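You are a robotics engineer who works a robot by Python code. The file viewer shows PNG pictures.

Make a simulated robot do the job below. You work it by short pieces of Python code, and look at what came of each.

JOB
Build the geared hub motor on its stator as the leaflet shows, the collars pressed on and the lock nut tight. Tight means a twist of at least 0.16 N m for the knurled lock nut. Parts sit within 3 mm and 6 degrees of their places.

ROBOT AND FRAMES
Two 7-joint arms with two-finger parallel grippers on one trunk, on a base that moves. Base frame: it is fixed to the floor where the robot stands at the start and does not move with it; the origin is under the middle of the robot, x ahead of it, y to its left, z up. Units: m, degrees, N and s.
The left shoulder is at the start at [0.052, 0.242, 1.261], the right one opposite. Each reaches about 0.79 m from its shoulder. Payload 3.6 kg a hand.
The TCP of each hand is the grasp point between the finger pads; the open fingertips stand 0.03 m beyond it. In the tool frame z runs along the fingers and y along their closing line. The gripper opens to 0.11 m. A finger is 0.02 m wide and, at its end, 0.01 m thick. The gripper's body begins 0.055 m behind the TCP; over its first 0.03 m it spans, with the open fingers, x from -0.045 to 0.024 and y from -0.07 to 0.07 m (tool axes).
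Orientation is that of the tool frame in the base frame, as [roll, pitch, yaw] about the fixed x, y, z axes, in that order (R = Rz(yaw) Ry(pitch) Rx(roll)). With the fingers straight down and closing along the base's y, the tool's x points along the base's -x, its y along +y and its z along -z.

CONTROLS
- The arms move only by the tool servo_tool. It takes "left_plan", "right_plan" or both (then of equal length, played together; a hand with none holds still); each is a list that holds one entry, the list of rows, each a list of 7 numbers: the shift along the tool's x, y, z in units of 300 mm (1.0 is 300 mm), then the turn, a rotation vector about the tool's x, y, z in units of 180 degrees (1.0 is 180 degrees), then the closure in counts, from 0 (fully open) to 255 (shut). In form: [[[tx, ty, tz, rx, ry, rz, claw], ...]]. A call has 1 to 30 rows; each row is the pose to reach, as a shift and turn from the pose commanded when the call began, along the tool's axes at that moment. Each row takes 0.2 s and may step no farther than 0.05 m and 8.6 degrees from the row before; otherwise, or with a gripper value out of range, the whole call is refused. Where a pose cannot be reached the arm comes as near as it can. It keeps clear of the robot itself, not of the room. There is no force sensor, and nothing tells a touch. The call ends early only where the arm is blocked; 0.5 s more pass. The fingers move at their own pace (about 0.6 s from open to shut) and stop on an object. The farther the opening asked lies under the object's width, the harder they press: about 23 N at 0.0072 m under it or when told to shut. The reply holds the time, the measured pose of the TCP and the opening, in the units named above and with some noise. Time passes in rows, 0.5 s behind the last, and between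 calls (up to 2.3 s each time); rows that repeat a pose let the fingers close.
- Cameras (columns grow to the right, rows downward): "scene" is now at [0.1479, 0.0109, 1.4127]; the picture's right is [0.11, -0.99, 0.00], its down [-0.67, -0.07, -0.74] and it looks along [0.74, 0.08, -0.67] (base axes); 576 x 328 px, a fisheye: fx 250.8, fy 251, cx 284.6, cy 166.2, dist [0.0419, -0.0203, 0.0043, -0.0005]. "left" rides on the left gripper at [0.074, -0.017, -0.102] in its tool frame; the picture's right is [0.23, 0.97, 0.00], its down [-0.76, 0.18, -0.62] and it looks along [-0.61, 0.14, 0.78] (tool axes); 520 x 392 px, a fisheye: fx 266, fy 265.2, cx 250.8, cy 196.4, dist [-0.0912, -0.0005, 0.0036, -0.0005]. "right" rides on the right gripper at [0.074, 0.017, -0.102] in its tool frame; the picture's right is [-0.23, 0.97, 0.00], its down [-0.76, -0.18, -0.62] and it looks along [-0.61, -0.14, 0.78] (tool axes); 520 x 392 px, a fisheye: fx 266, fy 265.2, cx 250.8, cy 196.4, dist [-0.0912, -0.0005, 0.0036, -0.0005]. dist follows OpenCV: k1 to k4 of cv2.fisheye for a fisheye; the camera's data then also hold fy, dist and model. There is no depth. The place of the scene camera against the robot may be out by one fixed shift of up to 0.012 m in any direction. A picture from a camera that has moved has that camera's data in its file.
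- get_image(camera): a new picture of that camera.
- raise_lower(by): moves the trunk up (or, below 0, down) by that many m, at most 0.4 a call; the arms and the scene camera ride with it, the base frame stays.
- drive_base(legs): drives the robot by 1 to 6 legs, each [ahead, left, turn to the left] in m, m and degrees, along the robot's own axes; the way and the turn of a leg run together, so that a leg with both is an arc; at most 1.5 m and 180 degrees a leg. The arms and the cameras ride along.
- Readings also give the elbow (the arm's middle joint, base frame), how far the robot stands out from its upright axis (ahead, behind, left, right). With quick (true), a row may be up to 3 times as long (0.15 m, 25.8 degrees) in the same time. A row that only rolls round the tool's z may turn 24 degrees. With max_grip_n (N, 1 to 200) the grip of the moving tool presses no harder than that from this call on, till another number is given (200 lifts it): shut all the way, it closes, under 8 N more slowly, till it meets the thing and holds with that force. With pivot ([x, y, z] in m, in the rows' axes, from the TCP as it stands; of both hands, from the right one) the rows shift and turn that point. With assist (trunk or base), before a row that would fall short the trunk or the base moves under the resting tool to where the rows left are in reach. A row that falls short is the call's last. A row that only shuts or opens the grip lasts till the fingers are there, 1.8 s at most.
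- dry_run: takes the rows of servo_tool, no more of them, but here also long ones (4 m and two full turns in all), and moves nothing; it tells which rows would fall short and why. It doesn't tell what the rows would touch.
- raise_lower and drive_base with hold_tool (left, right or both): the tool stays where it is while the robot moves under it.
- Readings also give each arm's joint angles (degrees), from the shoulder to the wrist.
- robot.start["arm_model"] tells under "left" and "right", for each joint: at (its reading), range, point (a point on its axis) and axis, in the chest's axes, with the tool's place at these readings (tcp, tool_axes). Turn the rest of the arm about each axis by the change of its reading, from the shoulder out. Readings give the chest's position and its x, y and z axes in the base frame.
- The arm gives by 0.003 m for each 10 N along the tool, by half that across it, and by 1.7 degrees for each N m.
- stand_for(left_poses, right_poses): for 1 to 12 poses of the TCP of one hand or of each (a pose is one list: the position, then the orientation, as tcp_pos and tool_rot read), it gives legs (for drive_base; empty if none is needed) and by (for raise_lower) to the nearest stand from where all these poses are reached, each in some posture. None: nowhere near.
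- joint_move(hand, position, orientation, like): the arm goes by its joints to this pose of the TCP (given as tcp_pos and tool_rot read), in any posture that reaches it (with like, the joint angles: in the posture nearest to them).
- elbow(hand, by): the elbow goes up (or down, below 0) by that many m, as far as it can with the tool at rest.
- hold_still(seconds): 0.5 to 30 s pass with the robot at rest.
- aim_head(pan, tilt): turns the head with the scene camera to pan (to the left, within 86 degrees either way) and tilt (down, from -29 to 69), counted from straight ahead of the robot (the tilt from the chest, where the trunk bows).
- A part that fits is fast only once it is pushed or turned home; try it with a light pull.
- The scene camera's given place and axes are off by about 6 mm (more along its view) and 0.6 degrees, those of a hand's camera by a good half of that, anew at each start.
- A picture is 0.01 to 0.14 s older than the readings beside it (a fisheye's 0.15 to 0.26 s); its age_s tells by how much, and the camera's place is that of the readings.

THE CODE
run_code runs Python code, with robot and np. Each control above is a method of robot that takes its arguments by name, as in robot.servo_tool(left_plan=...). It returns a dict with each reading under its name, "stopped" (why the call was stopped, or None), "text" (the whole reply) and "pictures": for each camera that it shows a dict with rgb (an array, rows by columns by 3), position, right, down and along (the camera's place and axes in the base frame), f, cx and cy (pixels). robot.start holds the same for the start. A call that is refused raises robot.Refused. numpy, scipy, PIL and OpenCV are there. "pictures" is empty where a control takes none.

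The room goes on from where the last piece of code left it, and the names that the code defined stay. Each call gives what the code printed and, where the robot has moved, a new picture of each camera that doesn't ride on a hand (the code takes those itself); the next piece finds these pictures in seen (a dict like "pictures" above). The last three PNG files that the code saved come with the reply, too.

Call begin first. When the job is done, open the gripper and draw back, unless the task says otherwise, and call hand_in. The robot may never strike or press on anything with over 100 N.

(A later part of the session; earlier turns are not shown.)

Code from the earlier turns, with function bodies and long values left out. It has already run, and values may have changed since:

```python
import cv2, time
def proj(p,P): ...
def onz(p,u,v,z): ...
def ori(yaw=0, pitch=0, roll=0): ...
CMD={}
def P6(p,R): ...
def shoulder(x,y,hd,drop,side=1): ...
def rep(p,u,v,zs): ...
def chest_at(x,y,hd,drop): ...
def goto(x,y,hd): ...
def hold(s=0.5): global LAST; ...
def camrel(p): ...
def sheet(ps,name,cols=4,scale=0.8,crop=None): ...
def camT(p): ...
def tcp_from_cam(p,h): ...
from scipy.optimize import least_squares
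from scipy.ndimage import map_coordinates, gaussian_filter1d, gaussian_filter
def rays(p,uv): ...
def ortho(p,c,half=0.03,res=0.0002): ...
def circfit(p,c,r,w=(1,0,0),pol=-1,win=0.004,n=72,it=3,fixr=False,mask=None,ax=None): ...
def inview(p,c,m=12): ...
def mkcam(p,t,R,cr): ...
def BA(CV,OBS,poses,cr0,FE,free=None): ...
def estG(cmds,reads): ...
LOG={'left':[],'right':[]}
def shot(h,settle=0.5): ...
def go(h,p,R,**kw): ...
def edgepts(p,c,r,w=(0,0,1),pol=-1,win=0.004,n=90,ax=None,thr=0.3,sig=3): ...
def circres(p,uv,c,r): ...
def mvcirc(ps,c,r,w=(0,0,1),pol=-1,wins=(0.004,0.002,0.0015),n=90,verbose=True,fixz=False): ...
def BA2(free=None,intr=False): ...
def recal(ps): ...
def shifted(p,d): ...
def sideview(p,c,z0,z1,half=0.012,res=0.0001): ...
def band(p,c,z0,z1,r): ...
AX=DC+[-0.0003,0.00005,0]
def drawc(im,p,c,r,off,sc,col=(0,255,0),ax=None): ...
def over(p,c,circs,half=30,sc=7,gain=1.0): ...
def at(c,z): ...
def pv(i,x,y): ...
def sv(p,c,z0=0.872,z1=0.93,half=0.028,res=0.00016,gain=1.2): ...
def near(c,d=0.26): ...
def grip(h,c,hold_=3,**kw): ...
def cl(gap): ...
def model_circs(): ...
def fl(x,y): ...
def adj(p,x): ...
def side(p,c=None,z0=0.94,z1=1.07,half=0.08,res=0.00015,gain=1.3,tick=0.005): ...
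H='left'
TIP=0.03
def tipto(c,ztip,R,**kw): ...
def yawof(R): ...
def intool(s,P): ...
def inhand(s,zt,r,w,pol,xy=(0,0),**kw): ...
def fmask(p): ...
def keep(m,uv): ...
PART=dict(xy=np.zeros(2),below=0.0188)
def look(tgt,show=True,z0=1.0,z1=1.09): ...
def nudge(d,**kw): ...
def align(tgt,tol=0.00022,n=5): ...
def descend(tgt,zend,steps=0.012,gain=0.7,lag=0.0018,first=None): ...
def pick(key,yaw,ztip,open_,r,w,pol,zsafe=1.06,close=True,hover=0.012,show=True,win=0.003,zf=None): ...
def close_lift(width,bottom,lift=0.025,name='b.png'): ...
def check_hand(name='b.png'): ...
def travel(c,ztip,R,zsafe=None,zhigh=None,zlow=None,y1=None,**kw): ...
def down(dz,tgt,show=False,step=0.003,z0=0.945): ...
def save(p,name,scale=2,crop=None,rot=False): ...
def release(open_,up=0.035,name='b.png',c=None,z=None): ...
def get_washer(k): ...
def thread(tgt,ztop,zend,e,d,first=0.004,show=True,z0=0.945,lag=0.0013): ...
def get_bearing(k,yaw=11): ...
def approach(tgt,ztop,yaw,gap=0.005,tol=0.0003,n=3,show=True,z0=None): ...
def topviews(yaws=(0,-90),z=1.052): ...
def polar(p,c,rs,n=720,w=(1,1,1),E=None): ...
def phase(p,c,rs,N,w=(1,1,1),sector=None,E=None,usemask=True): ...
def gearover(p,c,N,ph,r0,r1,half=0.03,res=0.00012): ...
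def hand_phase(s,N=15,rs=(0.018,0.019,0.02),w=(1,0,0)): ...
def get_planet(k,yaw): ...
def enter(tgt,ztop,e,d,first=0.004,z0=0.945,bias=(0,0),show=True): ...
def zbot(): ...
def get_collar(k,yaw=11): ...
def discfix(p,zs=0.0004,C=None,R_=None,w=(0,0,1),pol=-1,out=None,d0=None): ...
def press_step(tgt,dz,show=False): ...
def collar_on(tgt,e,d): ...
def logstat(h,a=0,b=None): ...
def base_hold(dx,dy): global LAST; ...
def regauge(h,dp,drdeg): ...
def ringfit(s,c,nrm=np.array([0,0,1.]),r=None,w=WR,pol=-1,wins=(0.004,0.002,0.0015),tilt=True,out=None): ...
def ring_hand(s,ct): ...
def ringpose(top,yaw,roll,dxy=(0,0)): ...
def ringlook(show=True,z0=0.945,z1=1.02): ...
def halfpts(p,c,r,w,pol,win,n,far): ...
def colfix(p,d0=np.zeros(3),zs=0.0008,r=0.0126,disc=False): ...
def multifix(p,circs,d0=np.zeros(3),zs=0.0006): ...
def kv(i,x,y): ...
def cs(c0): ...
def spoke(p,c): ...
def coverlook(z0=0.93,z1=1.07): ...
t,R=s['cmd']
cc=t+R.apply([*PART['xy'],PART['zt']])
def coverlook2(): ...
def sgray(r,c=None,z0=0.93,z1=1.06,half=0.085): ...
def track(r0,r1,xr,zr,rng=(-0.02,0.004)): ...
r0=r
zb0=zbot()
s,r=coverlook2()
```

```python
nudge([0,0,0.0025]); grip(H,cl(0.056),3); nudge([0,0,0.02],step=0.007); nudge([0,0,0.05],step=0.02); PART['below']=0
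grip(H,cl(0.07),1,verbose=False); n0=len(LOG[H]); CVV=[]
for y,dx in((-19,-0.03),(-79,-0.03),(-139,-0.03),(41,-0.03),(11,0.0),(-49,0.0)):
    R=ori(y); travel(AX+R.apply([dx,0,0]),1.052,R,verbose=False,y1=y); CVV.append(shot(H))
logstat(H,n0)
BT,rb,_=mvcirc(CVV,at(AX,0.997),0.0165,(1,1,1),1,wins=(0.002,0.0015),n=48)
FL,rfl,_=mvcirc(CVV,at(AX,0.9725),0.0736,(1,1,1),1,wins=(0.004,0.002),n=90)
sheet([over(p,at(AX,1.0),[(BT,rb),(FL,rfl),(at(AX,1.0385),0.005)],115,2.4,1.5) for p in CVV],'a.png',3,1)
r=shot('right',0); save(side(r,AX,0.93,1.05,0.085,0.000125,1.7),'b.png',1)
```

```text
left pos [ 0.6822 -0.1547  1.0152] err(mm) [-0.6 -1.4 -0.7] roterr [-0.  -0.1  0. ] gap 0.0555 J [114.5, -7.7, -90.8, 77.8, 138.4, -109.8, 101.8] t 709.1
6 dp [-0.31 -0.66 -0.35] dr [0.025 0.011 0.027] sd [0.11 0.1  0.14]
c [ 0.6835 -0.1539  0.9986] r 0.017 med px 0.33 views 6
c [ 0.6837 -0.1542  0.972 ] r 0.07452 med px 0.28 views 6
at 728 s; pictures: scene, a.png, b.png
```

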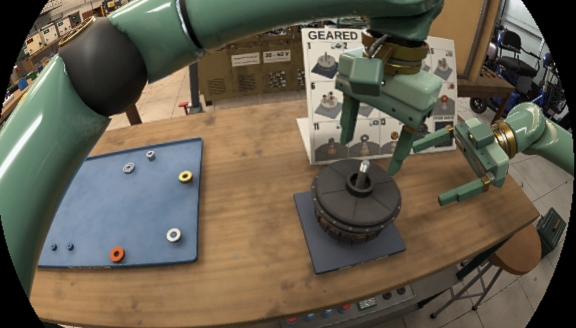

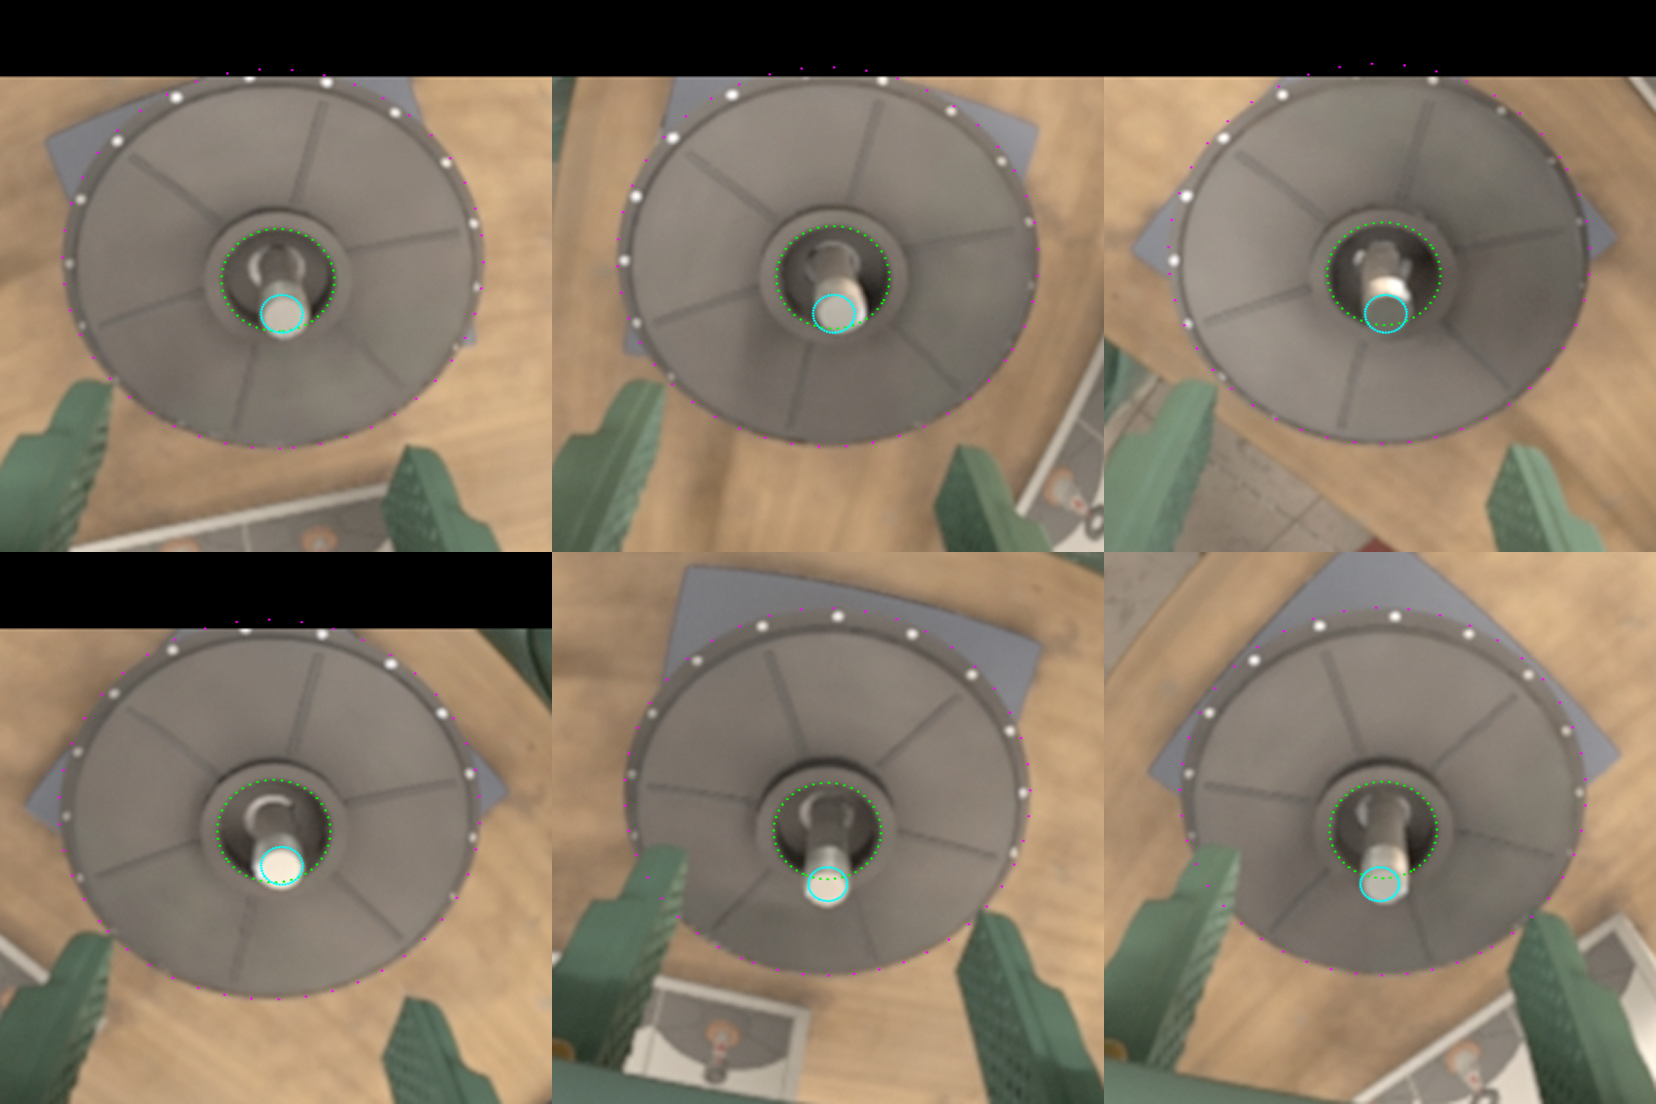

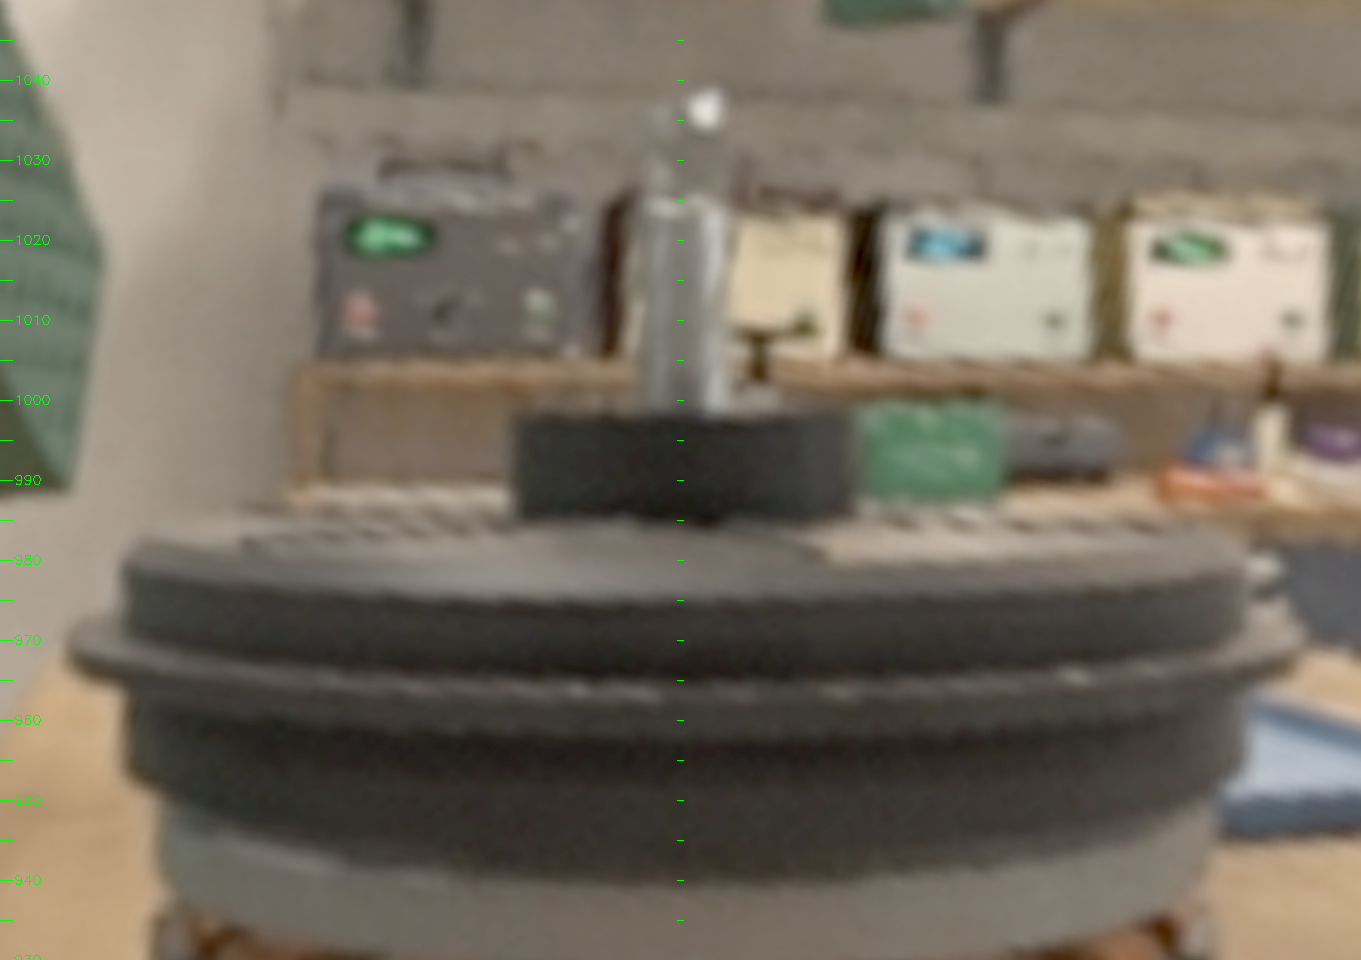

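```python
def blob(p,P,rad=4):
    u,v=proj(p,P); iu,iv=int(round(u)),int(round(v))
    if not(rad+1<iv<225 and np.hypot(u-p['cx'],v-p['cy'])<245): return None
    g=p['rgb'].astype(float)[...,2]; g=gaussian_filter(g[iv-rad-1:iv+rad+2,iu-rad-1:iu+rad+2],0.6); k=np.unravel_index(g[1:-1,1:-1].argmax(),(2*rad+1,)*2); j,i=k[0]+1,k[1]+1
    if g[j,i]-np.median(g)<35 or min(k)==0 or max(k)==2*rad: return None
    ring_=max(g[max(j-3,0),i],g[min(j+3,2*rad+2),i],g[j,max(i-3,0)],g[j,min(i+3,2*rad+2)])
    if g[j,i]-ring_<15: return None
    sub=lambda a,b,c:0.5*(a-c)/(a-2*b+c)
    return np.array([iu-rad-1+i+sub(*g[j,i-1:i+2]),iv-rad-1+j+sub(*g[j-1:j+2,i])])
def dots(x): a=np.radians(x[4]+20*np.arange(18)); return np.c_[x[0]+x[3]*np.cos(a),x[1]+x[3]*np.sin(a),np.full(18,x[2])]
u,v=np.round(proj(CVV[4],at(AX,1.0))).astype(int); q=onz(CVV[4],u-115+(838-552)/2.4,v-115+(616-552)/2.4,0.972)-FL; print(np.hypot(*q[:2]),np.degrees(np.arctan2(q[1],q[0]))%20)
xd=np.r_[FL[:2],0.972,np.hypot(*q[:2]),np.degrees(np.arctan2(q[1],q[0]))%20]
OB=[(i,k,b) for i,p in enumerate(CVV) for k,P in enumerate(dots(xd)) for b in[blob(p,P)] if b is not None]; print(len(OB))
ST=[]
for p in CVV:
    f=circfit(p,at(AX,1.0385),0.0052,(1,1,1),0,win=0.0015); ST.append(f); print(((f['c']-AX)[:2]*1000).round(2),round(f['r']*1000,2),round(f['inl'],2))
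def res(x):
    D=dots(x[:5]); ds=x[5:].reshape(-1,3)
    return np.r_[np.concatenate([proj(shifted(CVV[i],ds[i]),D[k])-b for i,k,b in OB])/0.25,np.concatenate([proj(shifted(CVV[i],ds[i]),at(AX,1.0385))-ST[i]['uv'] for i in range(6)])/0.7,(ds-[-0.0003,-0.0006,-0.0004]).ravel()/0.0006]
f=least_squares(res,np.r_[xd,np.zeros(18)],x_scale=np.r_[[0.001]*4,1,[0.001]*18],loss='soft_l1'); XD=f.x[:5]; print(XD,(XD[:2]-AX[:2])*1000,f.x[5:].reshape(-1,3)*1000,np.median(np.abs(f.fun[:2*len(OB)]))*0.25)
sheet([over(shifted(p,f.x[5+3*i:8+3*i]),at(AX,1.02),[(at(XD,0.998),0.0165),(at(AX,1.0385),0.005),(at(AX,1.025),0.006)],35,7,1.5) for i,p in enumerate(CVV)],'a.png',3,1)
```

```text
0.07115171353452361 0.6377992320179828
48
[1.33 0.63] 5.23 0.92
[1.87 0.98] 5.41 0.75
[-0.42 -1.37] 6.22 0.54
[0.85 0.69] 5.17 0.85
[1.48 0.39] 5.14 0.99
[0.56 1.41] 5.97 0.67
[ 0.6828 -0.1546  0.9732  0.0714  0.9187] [ 0.5156 -0.4196] [[-0.4908 -0.7094 -0.8256]
 [-0.9802 -1.0521 -0.7253]
 [-0.2947  0.1689 -0.7547]
 [-0.7092 -0.621  -0.2001]
 [-0.7787 -0.3208 -0.519 ]
 [-1.0126 -0.6259 -0.0122]] 0.08323924806697391
at 728 s; pictures: a.png
```

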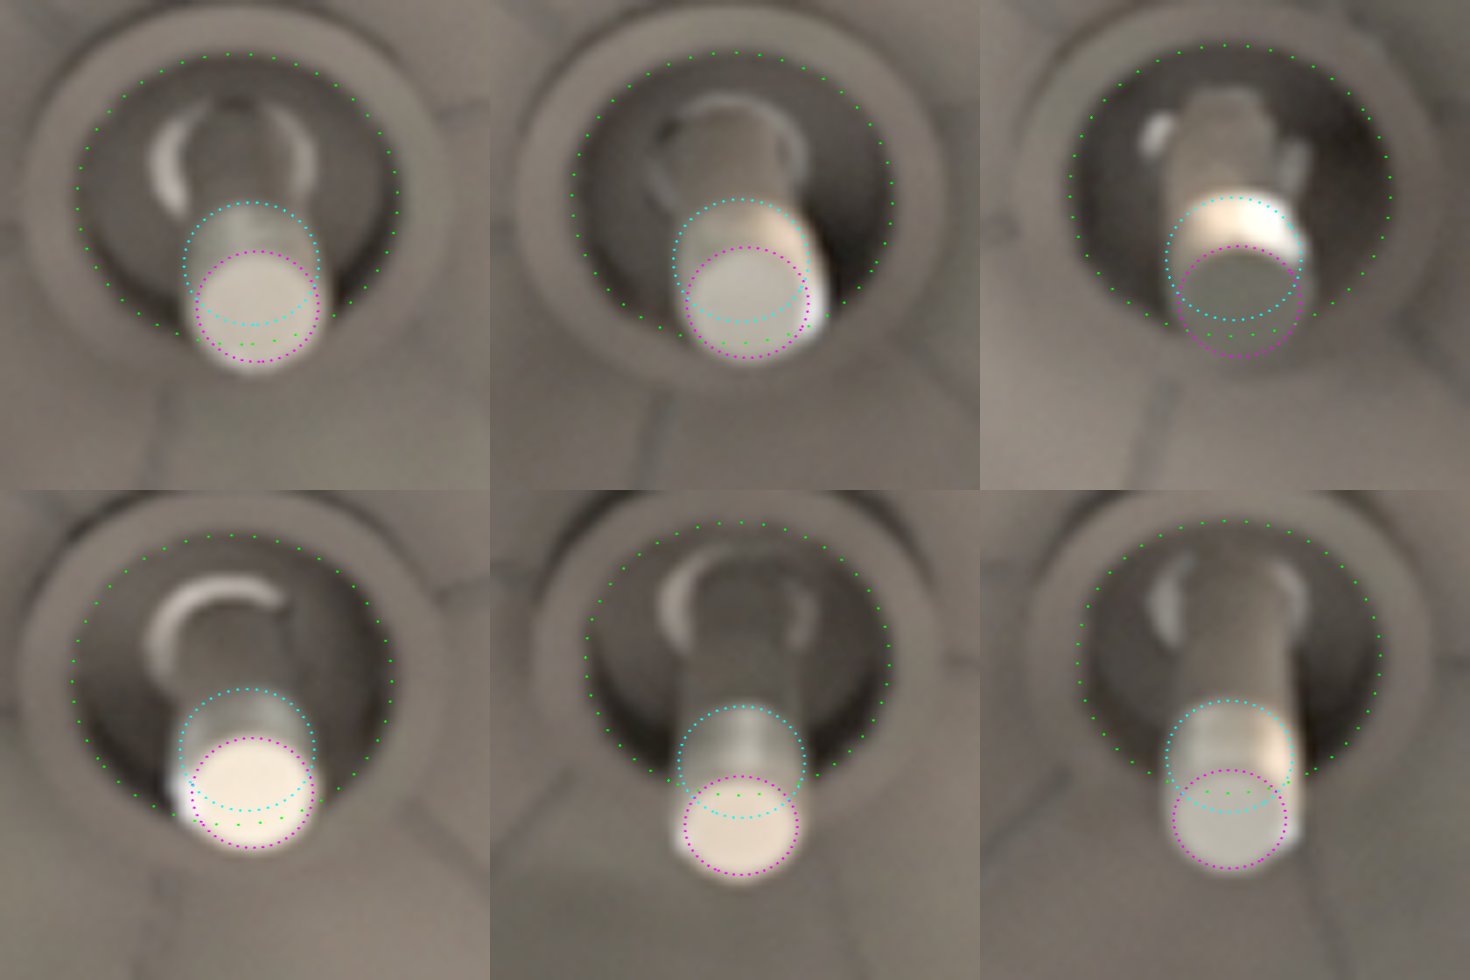

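```python
discfix_disc=discfix
def discfix(p,zs=0.0006,out=None,**kw):
    D=dots(XD); rd=np.mean([p['tcp'][0],p['tcpcam'][0]],0)-p['cmd'][0]; d=rd*1.0 if np.linalg.norm(rd)>0.0025 else np.array([-0.0005,-0.0005,-0.0004]); z0=d[2]; m=fmask(p)
    for it in range(2):
        ob=[(P,b) for P in D for b in[blob(shifted(p,d),P)] if b is not None and not m[int(round(b[1])),int(round(b[0]))]]
        f=least_squares(lambda x:np.r_[np.concatenate([proj(shifted(p,x),P)-b for P,b in ob])/0.15,(x[2]-z0)/0.002],d,loss='cauchy',x_scale=0.001); d=f.x
    if out is not None: out.update(n=len(ob))
    return d
def look(tgt,show=True,z0=1.0,z1=1.09):
    s=shot(H); o={}; d=discfix(s,out=o); t,R=s['cmd']
    pc=t+d+R.apply([*PART['xy'],TIP+PART['below']]); e=pc-tgt
    print('d',(d*1000).round(2),'n',o['n'],'part-target xy',(e[:2]*1000).round(2),'bottom z',pc[2].round(4))
    if show:
        sf=shifted(s,d); im=over(sf,pc,[(at(XD,0.998),0.0165),(pc,0.004),(at(tgt,pc[2]),0.004)],65,6,1.3)
        r=shot('right',0); im2=side(r,tgt,z0,z1,0.04,(z1-z0)/im.shape[0],1.6); save(np.hstack([im[:im2.shape[0]],im2[:im.shape[0]]]),'a.png',1)
    return e,s,d
SZ=1.0385
s=pick('blue',0,0.8893,0.043,0.0065,(1,0,0),1,show=False)
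if s is not None:
    s,f=close_lift(0.032,0.8845)
    e,s,d=approach(AX,SZ,0,z0=0.98)
```

```text
see [-0.93  1.37 42.  ] 6.67 1.0
see [-0.24 -0.44 33.  ] 6.65 1.0
see [ 0.83 -0.3  25.66] 6.69 1.0 gap 0.0427
gap 0.0311
in hand [-0.28  0.26 25.66] 6.98 0.89 gap 0.0311 below 0.0048
d [-0.74 -1.55 -0.3 ] n 9 part-target xy [-0.74 -1.55] bottom z 1.0432
d [-0.86 -1.33 -0.38] n 10 part-target xy [-0.12  0.22] bottom z 1.0423
d [-0.36 -1.51 -0.07] n 9 part-target xy [ 0.44 -0.07] bottom z 1.0418
d [-0.55 -0.83 -0.33] n 10 part-target xy [0.11 0.64] bottom z 1.0408
at 748 s; pictures: scene, b.png, a.png
```

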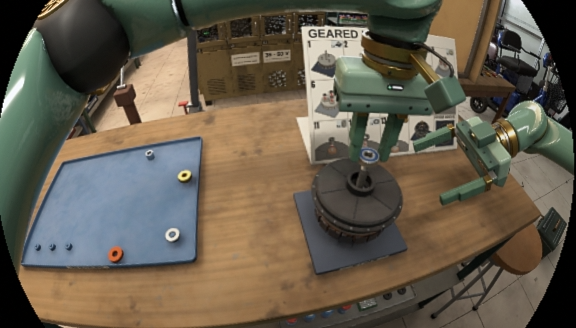

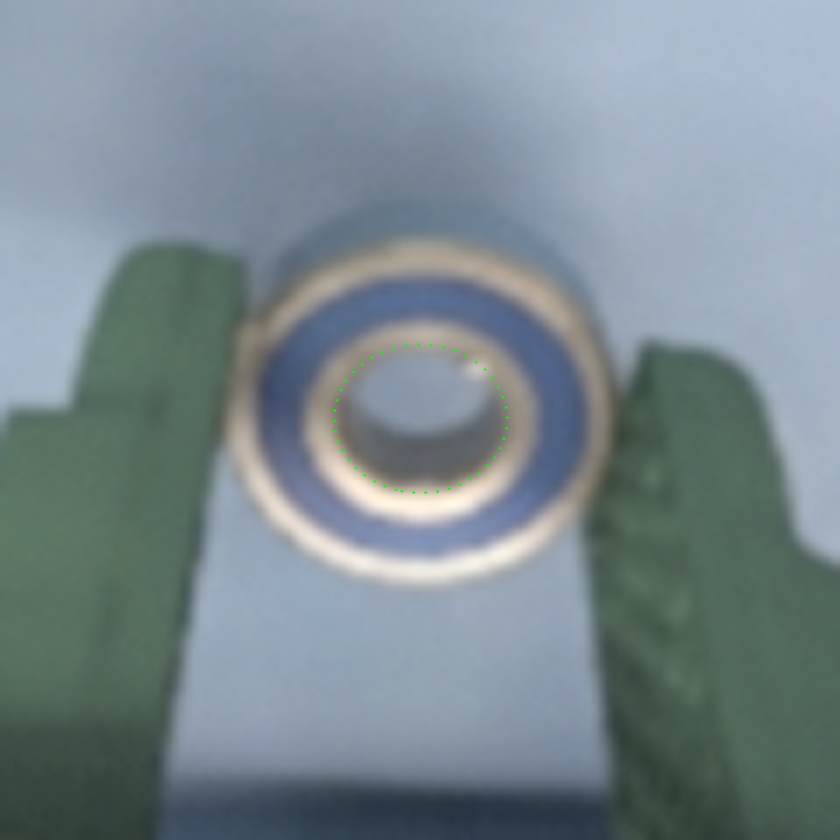

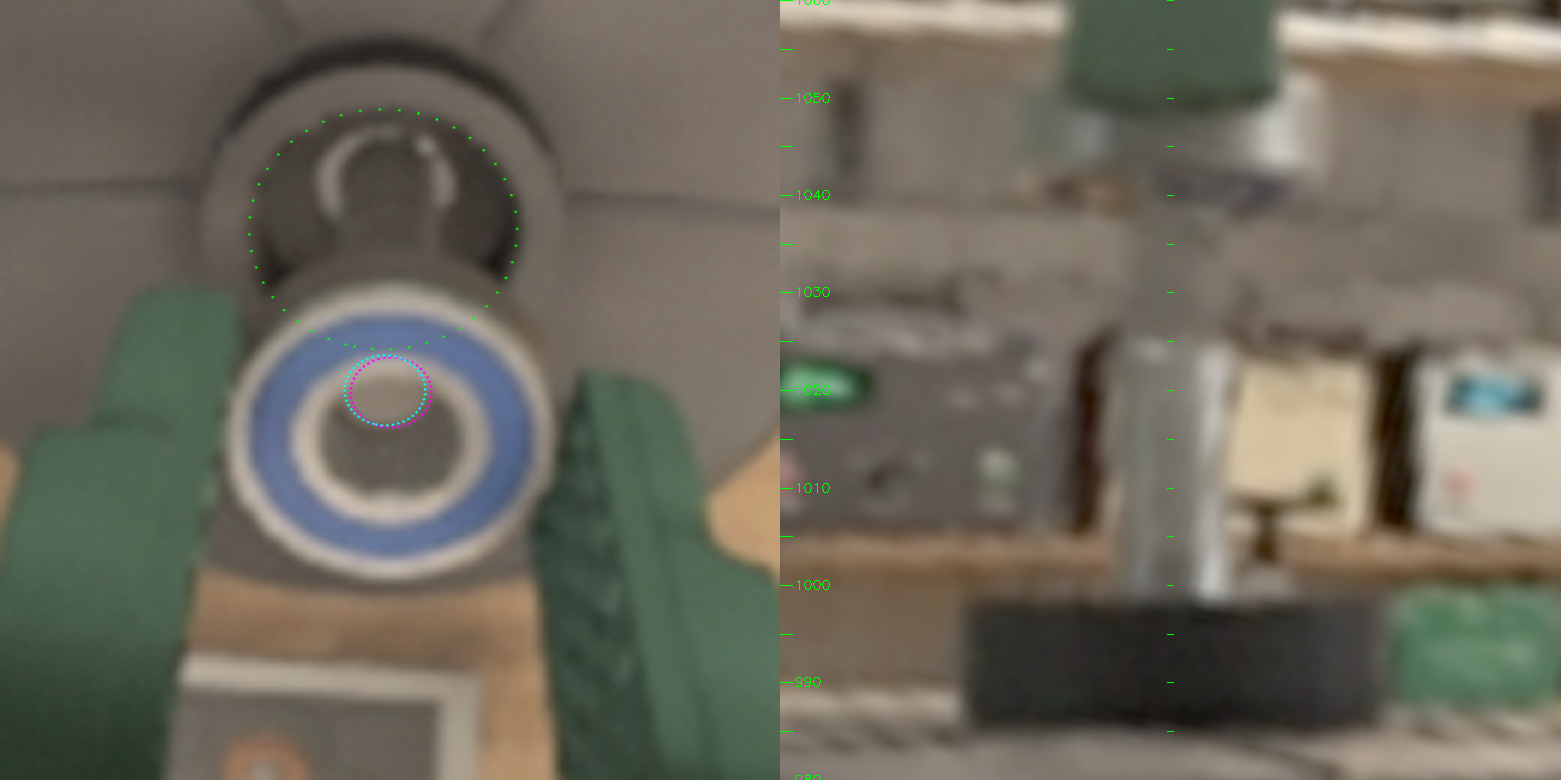

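```python
PART.update(r=0.0135,w=(-1,0,1),pol=-1); f=inhand(s,PART['zt'],0.0135,(-1,0,1),-1,win=0.002); print(f['t']*1000,f['r'],f['inl']); PART['xy']=f['t'][:2]; PART['r']=f['r']
e,s,d=look(AX,False)
e,s,d,lag,sh=enter(AX,SZ,e,d,0.005,show=False)
if lag<0.001 and sh<0.0006:
    nudge([0,0,-0.014],step=0.003); e,s,d=look(AX,False)
    nudge([0,0,-(zbot()+d[2]-1.0005)],step=0.004); e,s,d=look(at(XD,0),True,0.975,1.045)
```

```text
[-0.594   0.3699 25.6615] 0.013430750255690094 1.0
d [-0.51 -0.81 -0.2 ] n 9 part-target xy [0.45 0.76] bottom z 1.0409
d [-0.74 -0.74 -0.49] n 9 part-target xy [-0.    0.45] bottom z 1.039
d [-0.3  -0.88 -0.04] n 9 part-target xy [0.45 0.04] bottom z 1.0345
lag 0.45 in-hand shift [-0.    0.01] 1.0
d [-0.21 -1.03 -0.33] n 9 part-target xy [ 0.53 -0.11] bottom z 1.0202
d [-0.27 -1.18 -0.92] n 9 part-target xy [-0.05  0.16] bottom z 0.9999
at 755 s; pictures: scene, a.png
```

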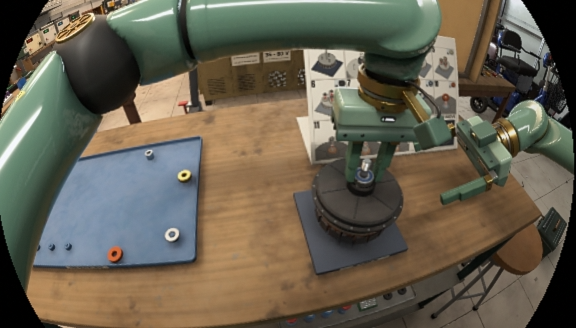

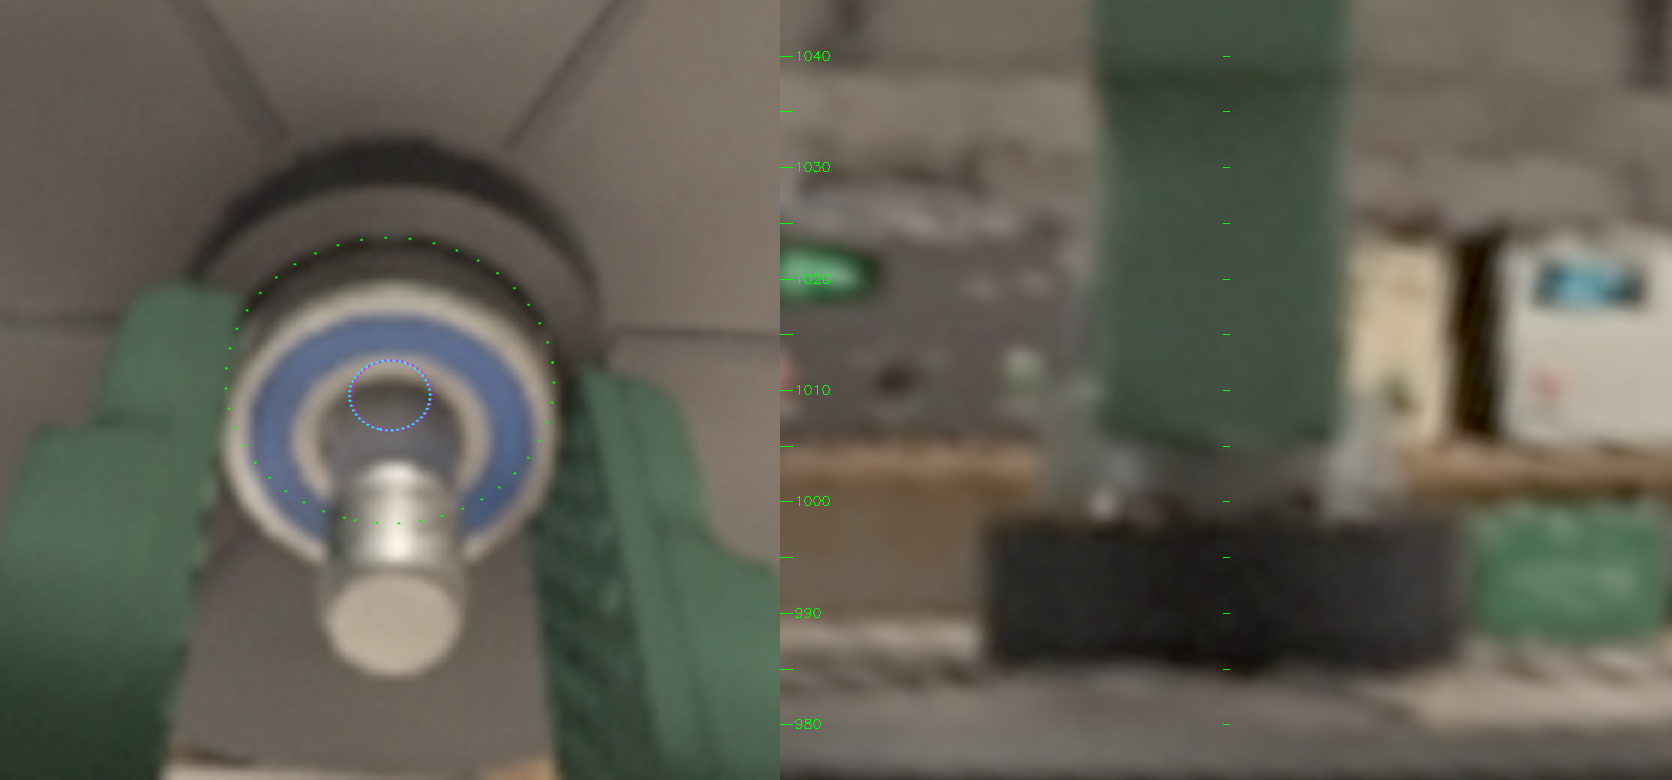

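```python
nudge([0,0,-0.0057],step=0.0015); e,s,d2=look(at(XD,0),True,0.975,1.045)
def release2(open_,name='b.png'):
    grip(H,cl(open_),4,verbose=False); nudge([0,0,0.01],step=0.005); nudge([0,0,max(0.005,1.05-(CMD[H][0][2]-TIP))],step=0.015); PART['below']=0
    s=shot(H); sf=shifted(s,discfix(s)); r=shot('right',0)
    save(np.hstack([over(sf,at(AX,1.01),[],50,8,1.3),side(r,AX,0.975,1.045,0.04,0.07/800,1.6)[:800]]),name,1); return sf
if d2[2]-d[2]<0.0013:
    sf=release2(0.042)
    c,r_,_=mvcirc([sf],at(AX,0.995),0.0134,(-1,0,1),-1,wins=(0.002,0.0015),n=48,fixz=True)
```

```text
d [-0.01 -1.26 -0.75] n 9 part-target xy [0.22 0.08] bottom z 0.9944
c [ 0.6826 -0.1543  0.995 ] r 0.01325 med px 0.11 views 1
at 760 s; pictures: scene, a.png, b.png
```

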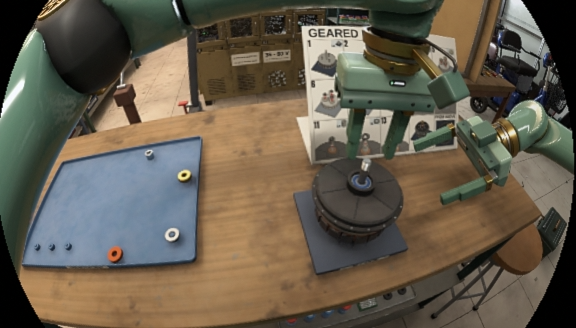

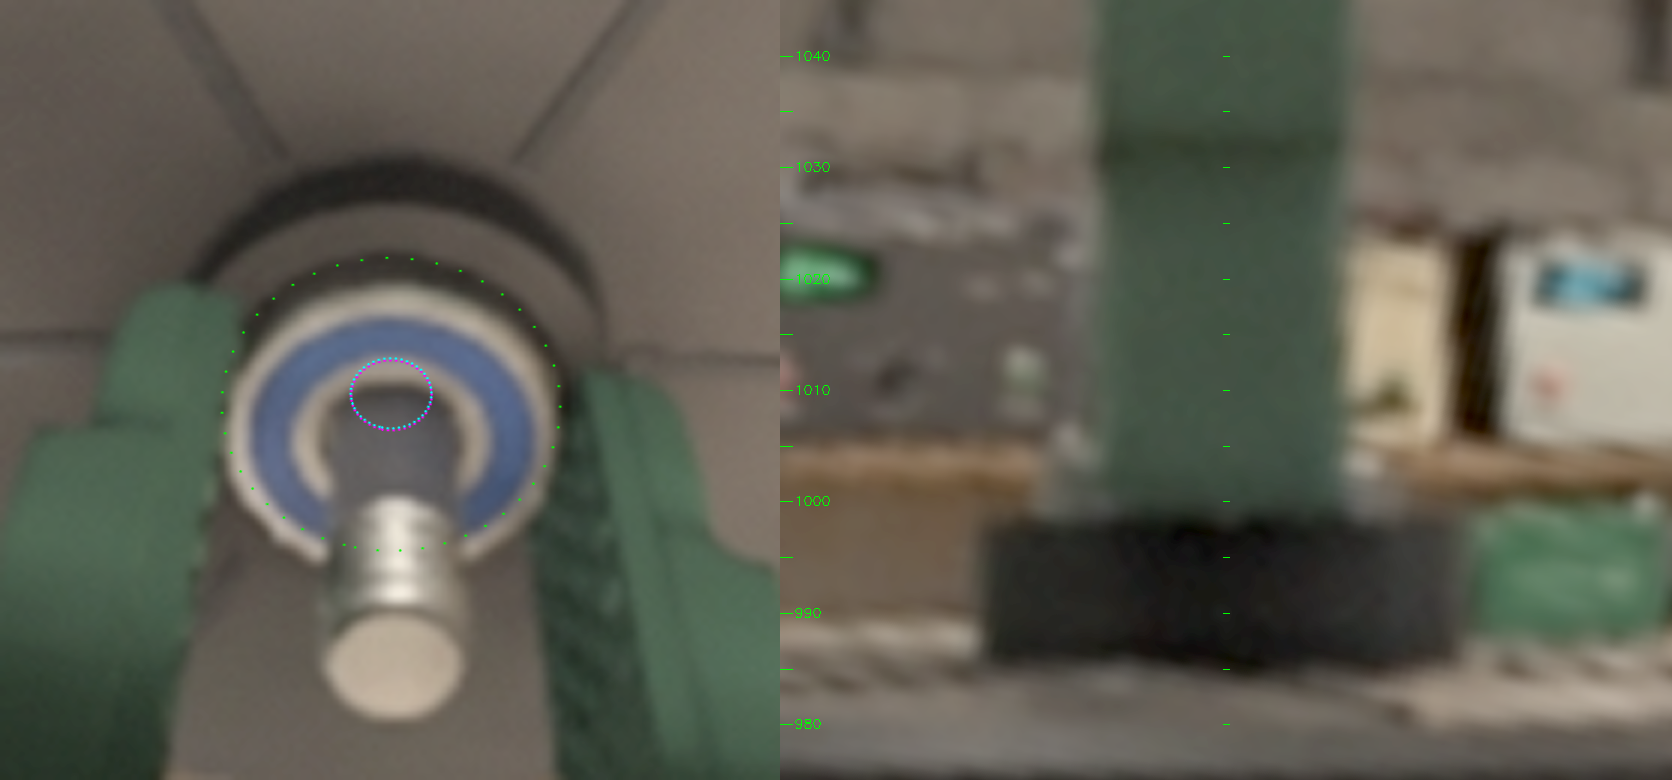

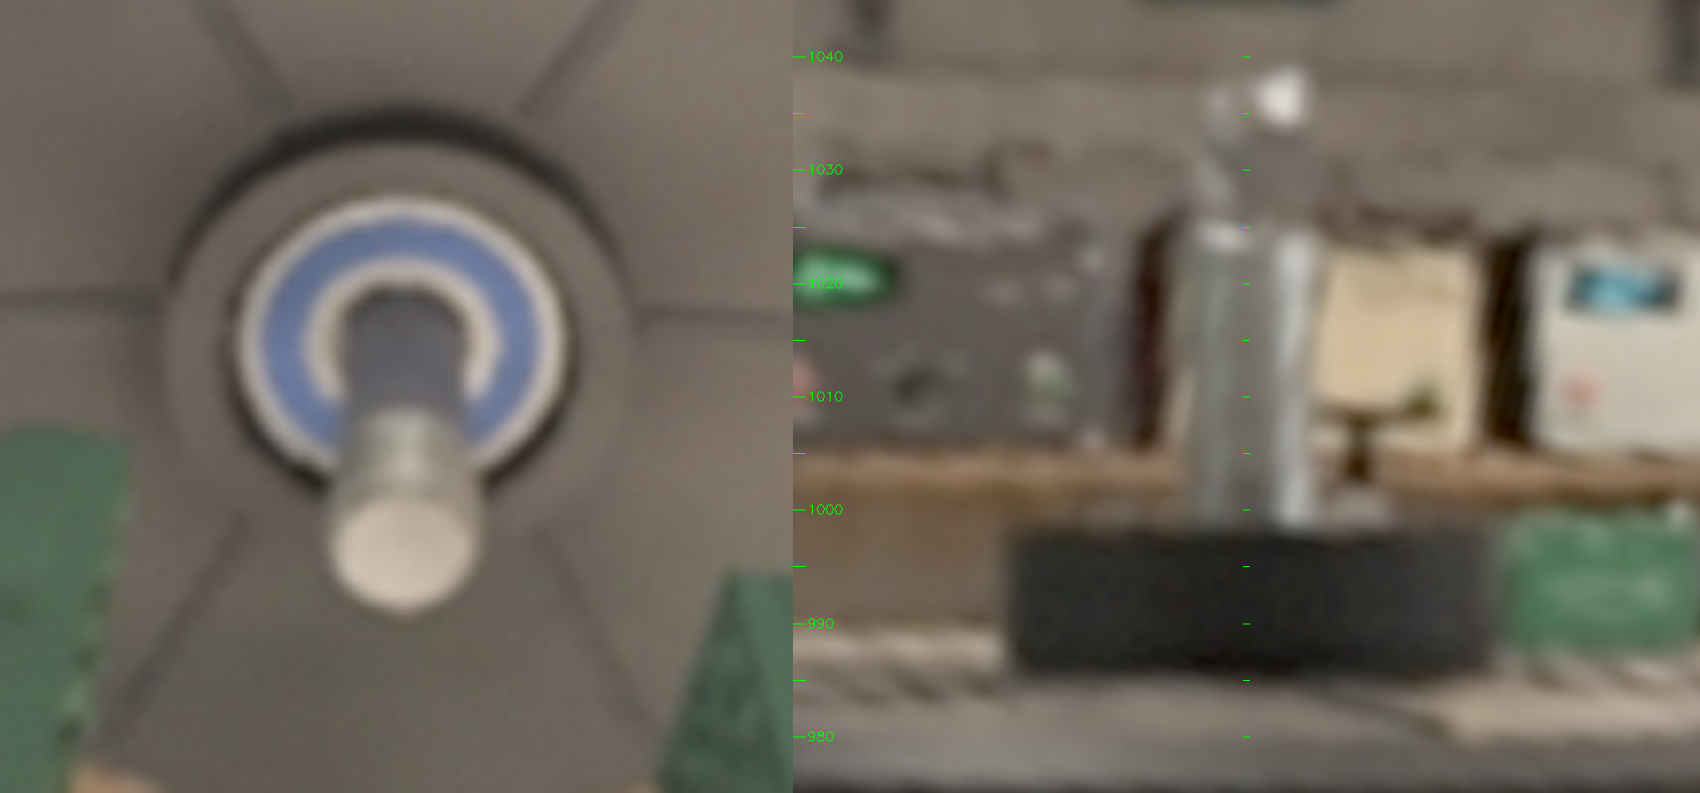

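```python
s=pick('seal',11,0.8878,0.043,0.0158,(1,0,0),-1,show=False)
if s is not None:
    s,f=close_lift(0.032,0.8845)
    f2=inhand(s,PART['zt'],0.0064,(1,0,0),1,xy=PART['xy'],win=0.0015); print('bore',(f2['t']*1000).round(2),f2['r'],f2['inl'])
    PART['xy']=(PART['xy']+f2['t'][:2])/2
    e,s,d=approach(AX,SZ,0,z0=0.98)
```

```text
see [-0.18  0.42 42.  ] 15.89 0.99
see [-0.58  0.27 33.  ] 15.84 0.99
see [ 0.59 -0.56 26.28] 15.81 0.96 gap 0.043
gap 0.0304
in hand [-0.42  0.3  26.28] 15.95 0.79 gap 0.0304 below 0.0033
bore [-0.01  0.38 26.28] 0.006151139895237031 0.9583333333333334
d [-0.62 -0.46 -0.02] n 9 part-target xy [-0.62 -0.46] bottom z 1.0435
d [-0.57 -1.22  0.27] n 9 part-target xy [ 0.05 -0.77] bottom z 1.043
d [-0.98 -0.82 -0.47] n 9 part-target xy [-0.39  0.02] bottom z 1.0414
d [-0.48 -1.1  -0.3 ] n 9 part-target xy [ 0.25 -0.26] bottom z 1.0408
at 780 s; pictures: scene, b.png, a.png
```

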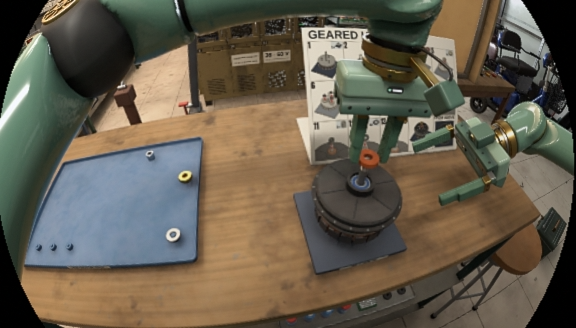

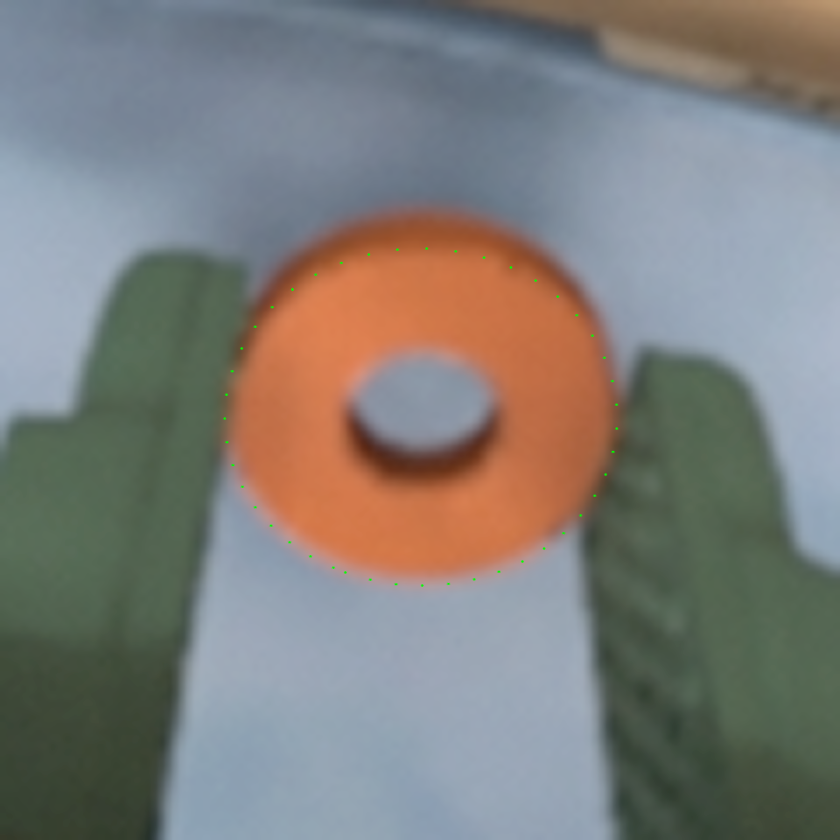

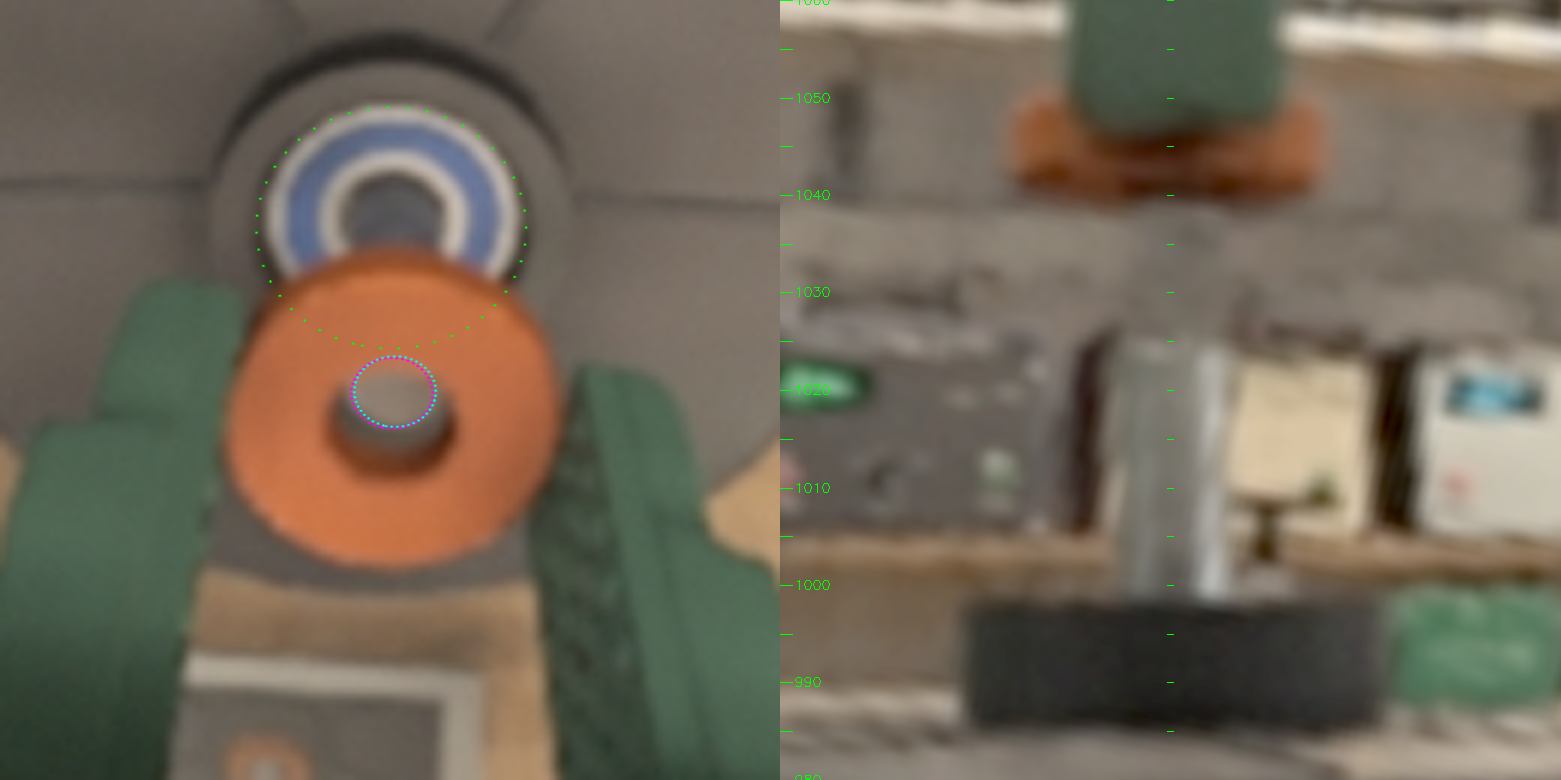

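```python
e,s,d,lag,sh=enter(AX,SZ,e,d,0.005,show=False)
print(e,d,lag,sh,zbot())
e,s,d=look(at(XD,0),True,0.975,1.06)
print(e,d)
```

```text
d [-0.85 -0.43 -0.4 ] n 9 part-target xy [-0.2   0.48] bottom z 1.0392
d [-0.46 -0.56 -0.71] n 9 part-target xy [0.31 0.07] bottom z 1.0339
lag -0.31 in-hand shift [0.25 0.2 ] 0.79
[0.0003 0.0001 0.08  ] [-0.0005 -0.0006 -0.0007] -0.00030983915316354734 0.00031375586147934205 1.034603015658774
d [-0.48 -0.54 -0.81] n 9 part-target xy [-0.23  0.5 ] bottom z 1.0338
[-0.0002  0.0005  1.0338] [-0.0005 -0.0005 -0.0008]
at 783 s; pictures: scene, a.png
```

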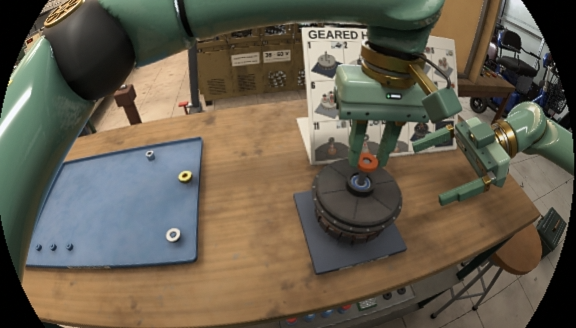

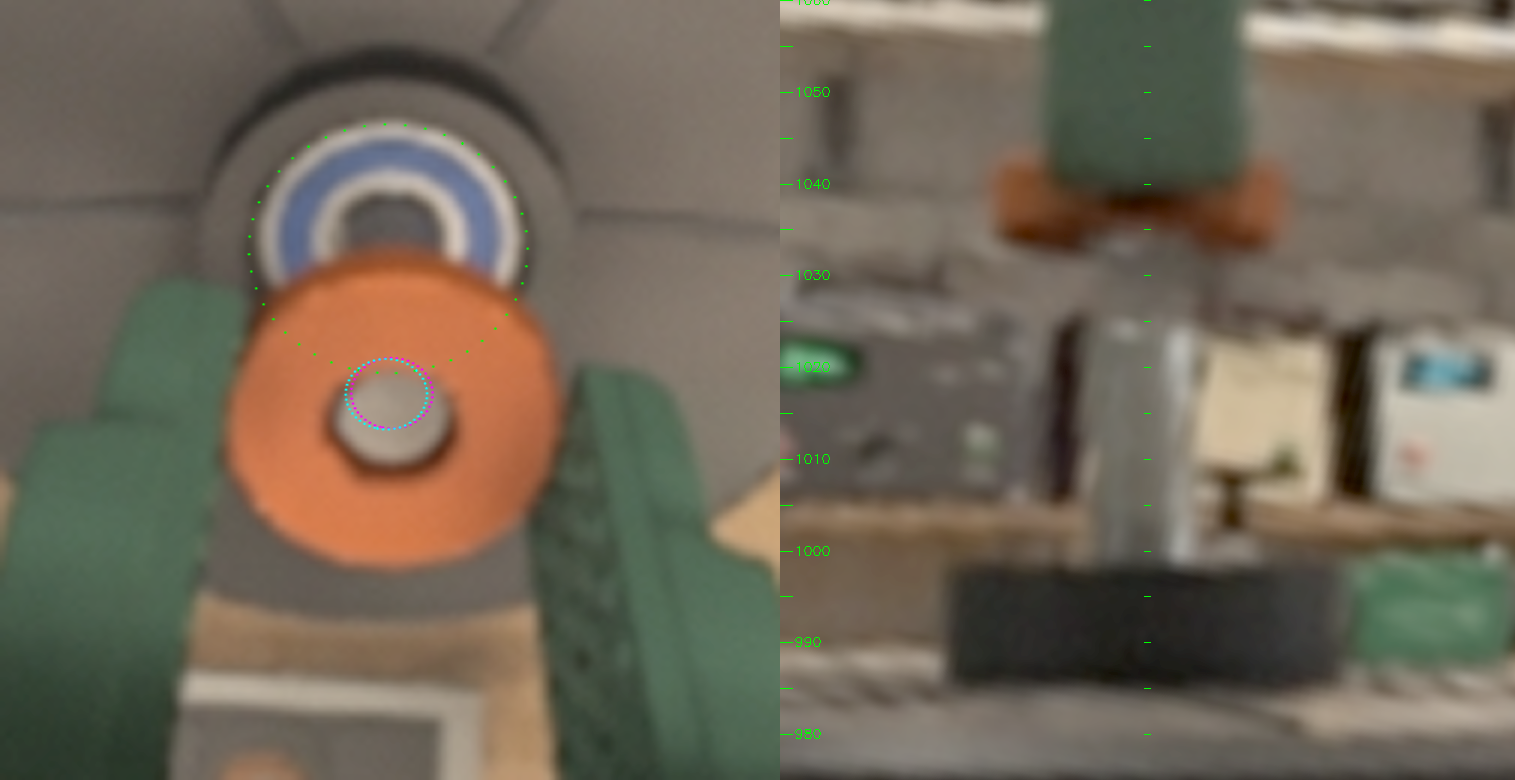

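```python
r=nudge([0,0,-0.014],step=0.003)
e,s,d=look(at(XD,0),False,0.975,1.045)
print(e,d,zbot())
r=nudge([0,0,1.0005-e[2]],step=0.003)
e,s,d=look(at(XD,0),True,0.975,1.045)
print(e,d,zbot())
```

```text
d [-0.47 -0.51  0.06] n 9 part-target xy [-0.21  0.54] bottom z 1.0207
[-0.0002  0.0005  1.0207] [-0.0005 -0.0005  0.0001] 1.020603015658774
d [-0.52 -0.65 -0.27] n 9 part-target xy [-0.26  0.4 ] bottom z 1.0002
[-0.0003  0.0004  1.0002] [-0.0005 -0.0006 -0.0003] 1.0004389476843938
at 787 s; pictures: scene, a.png
```

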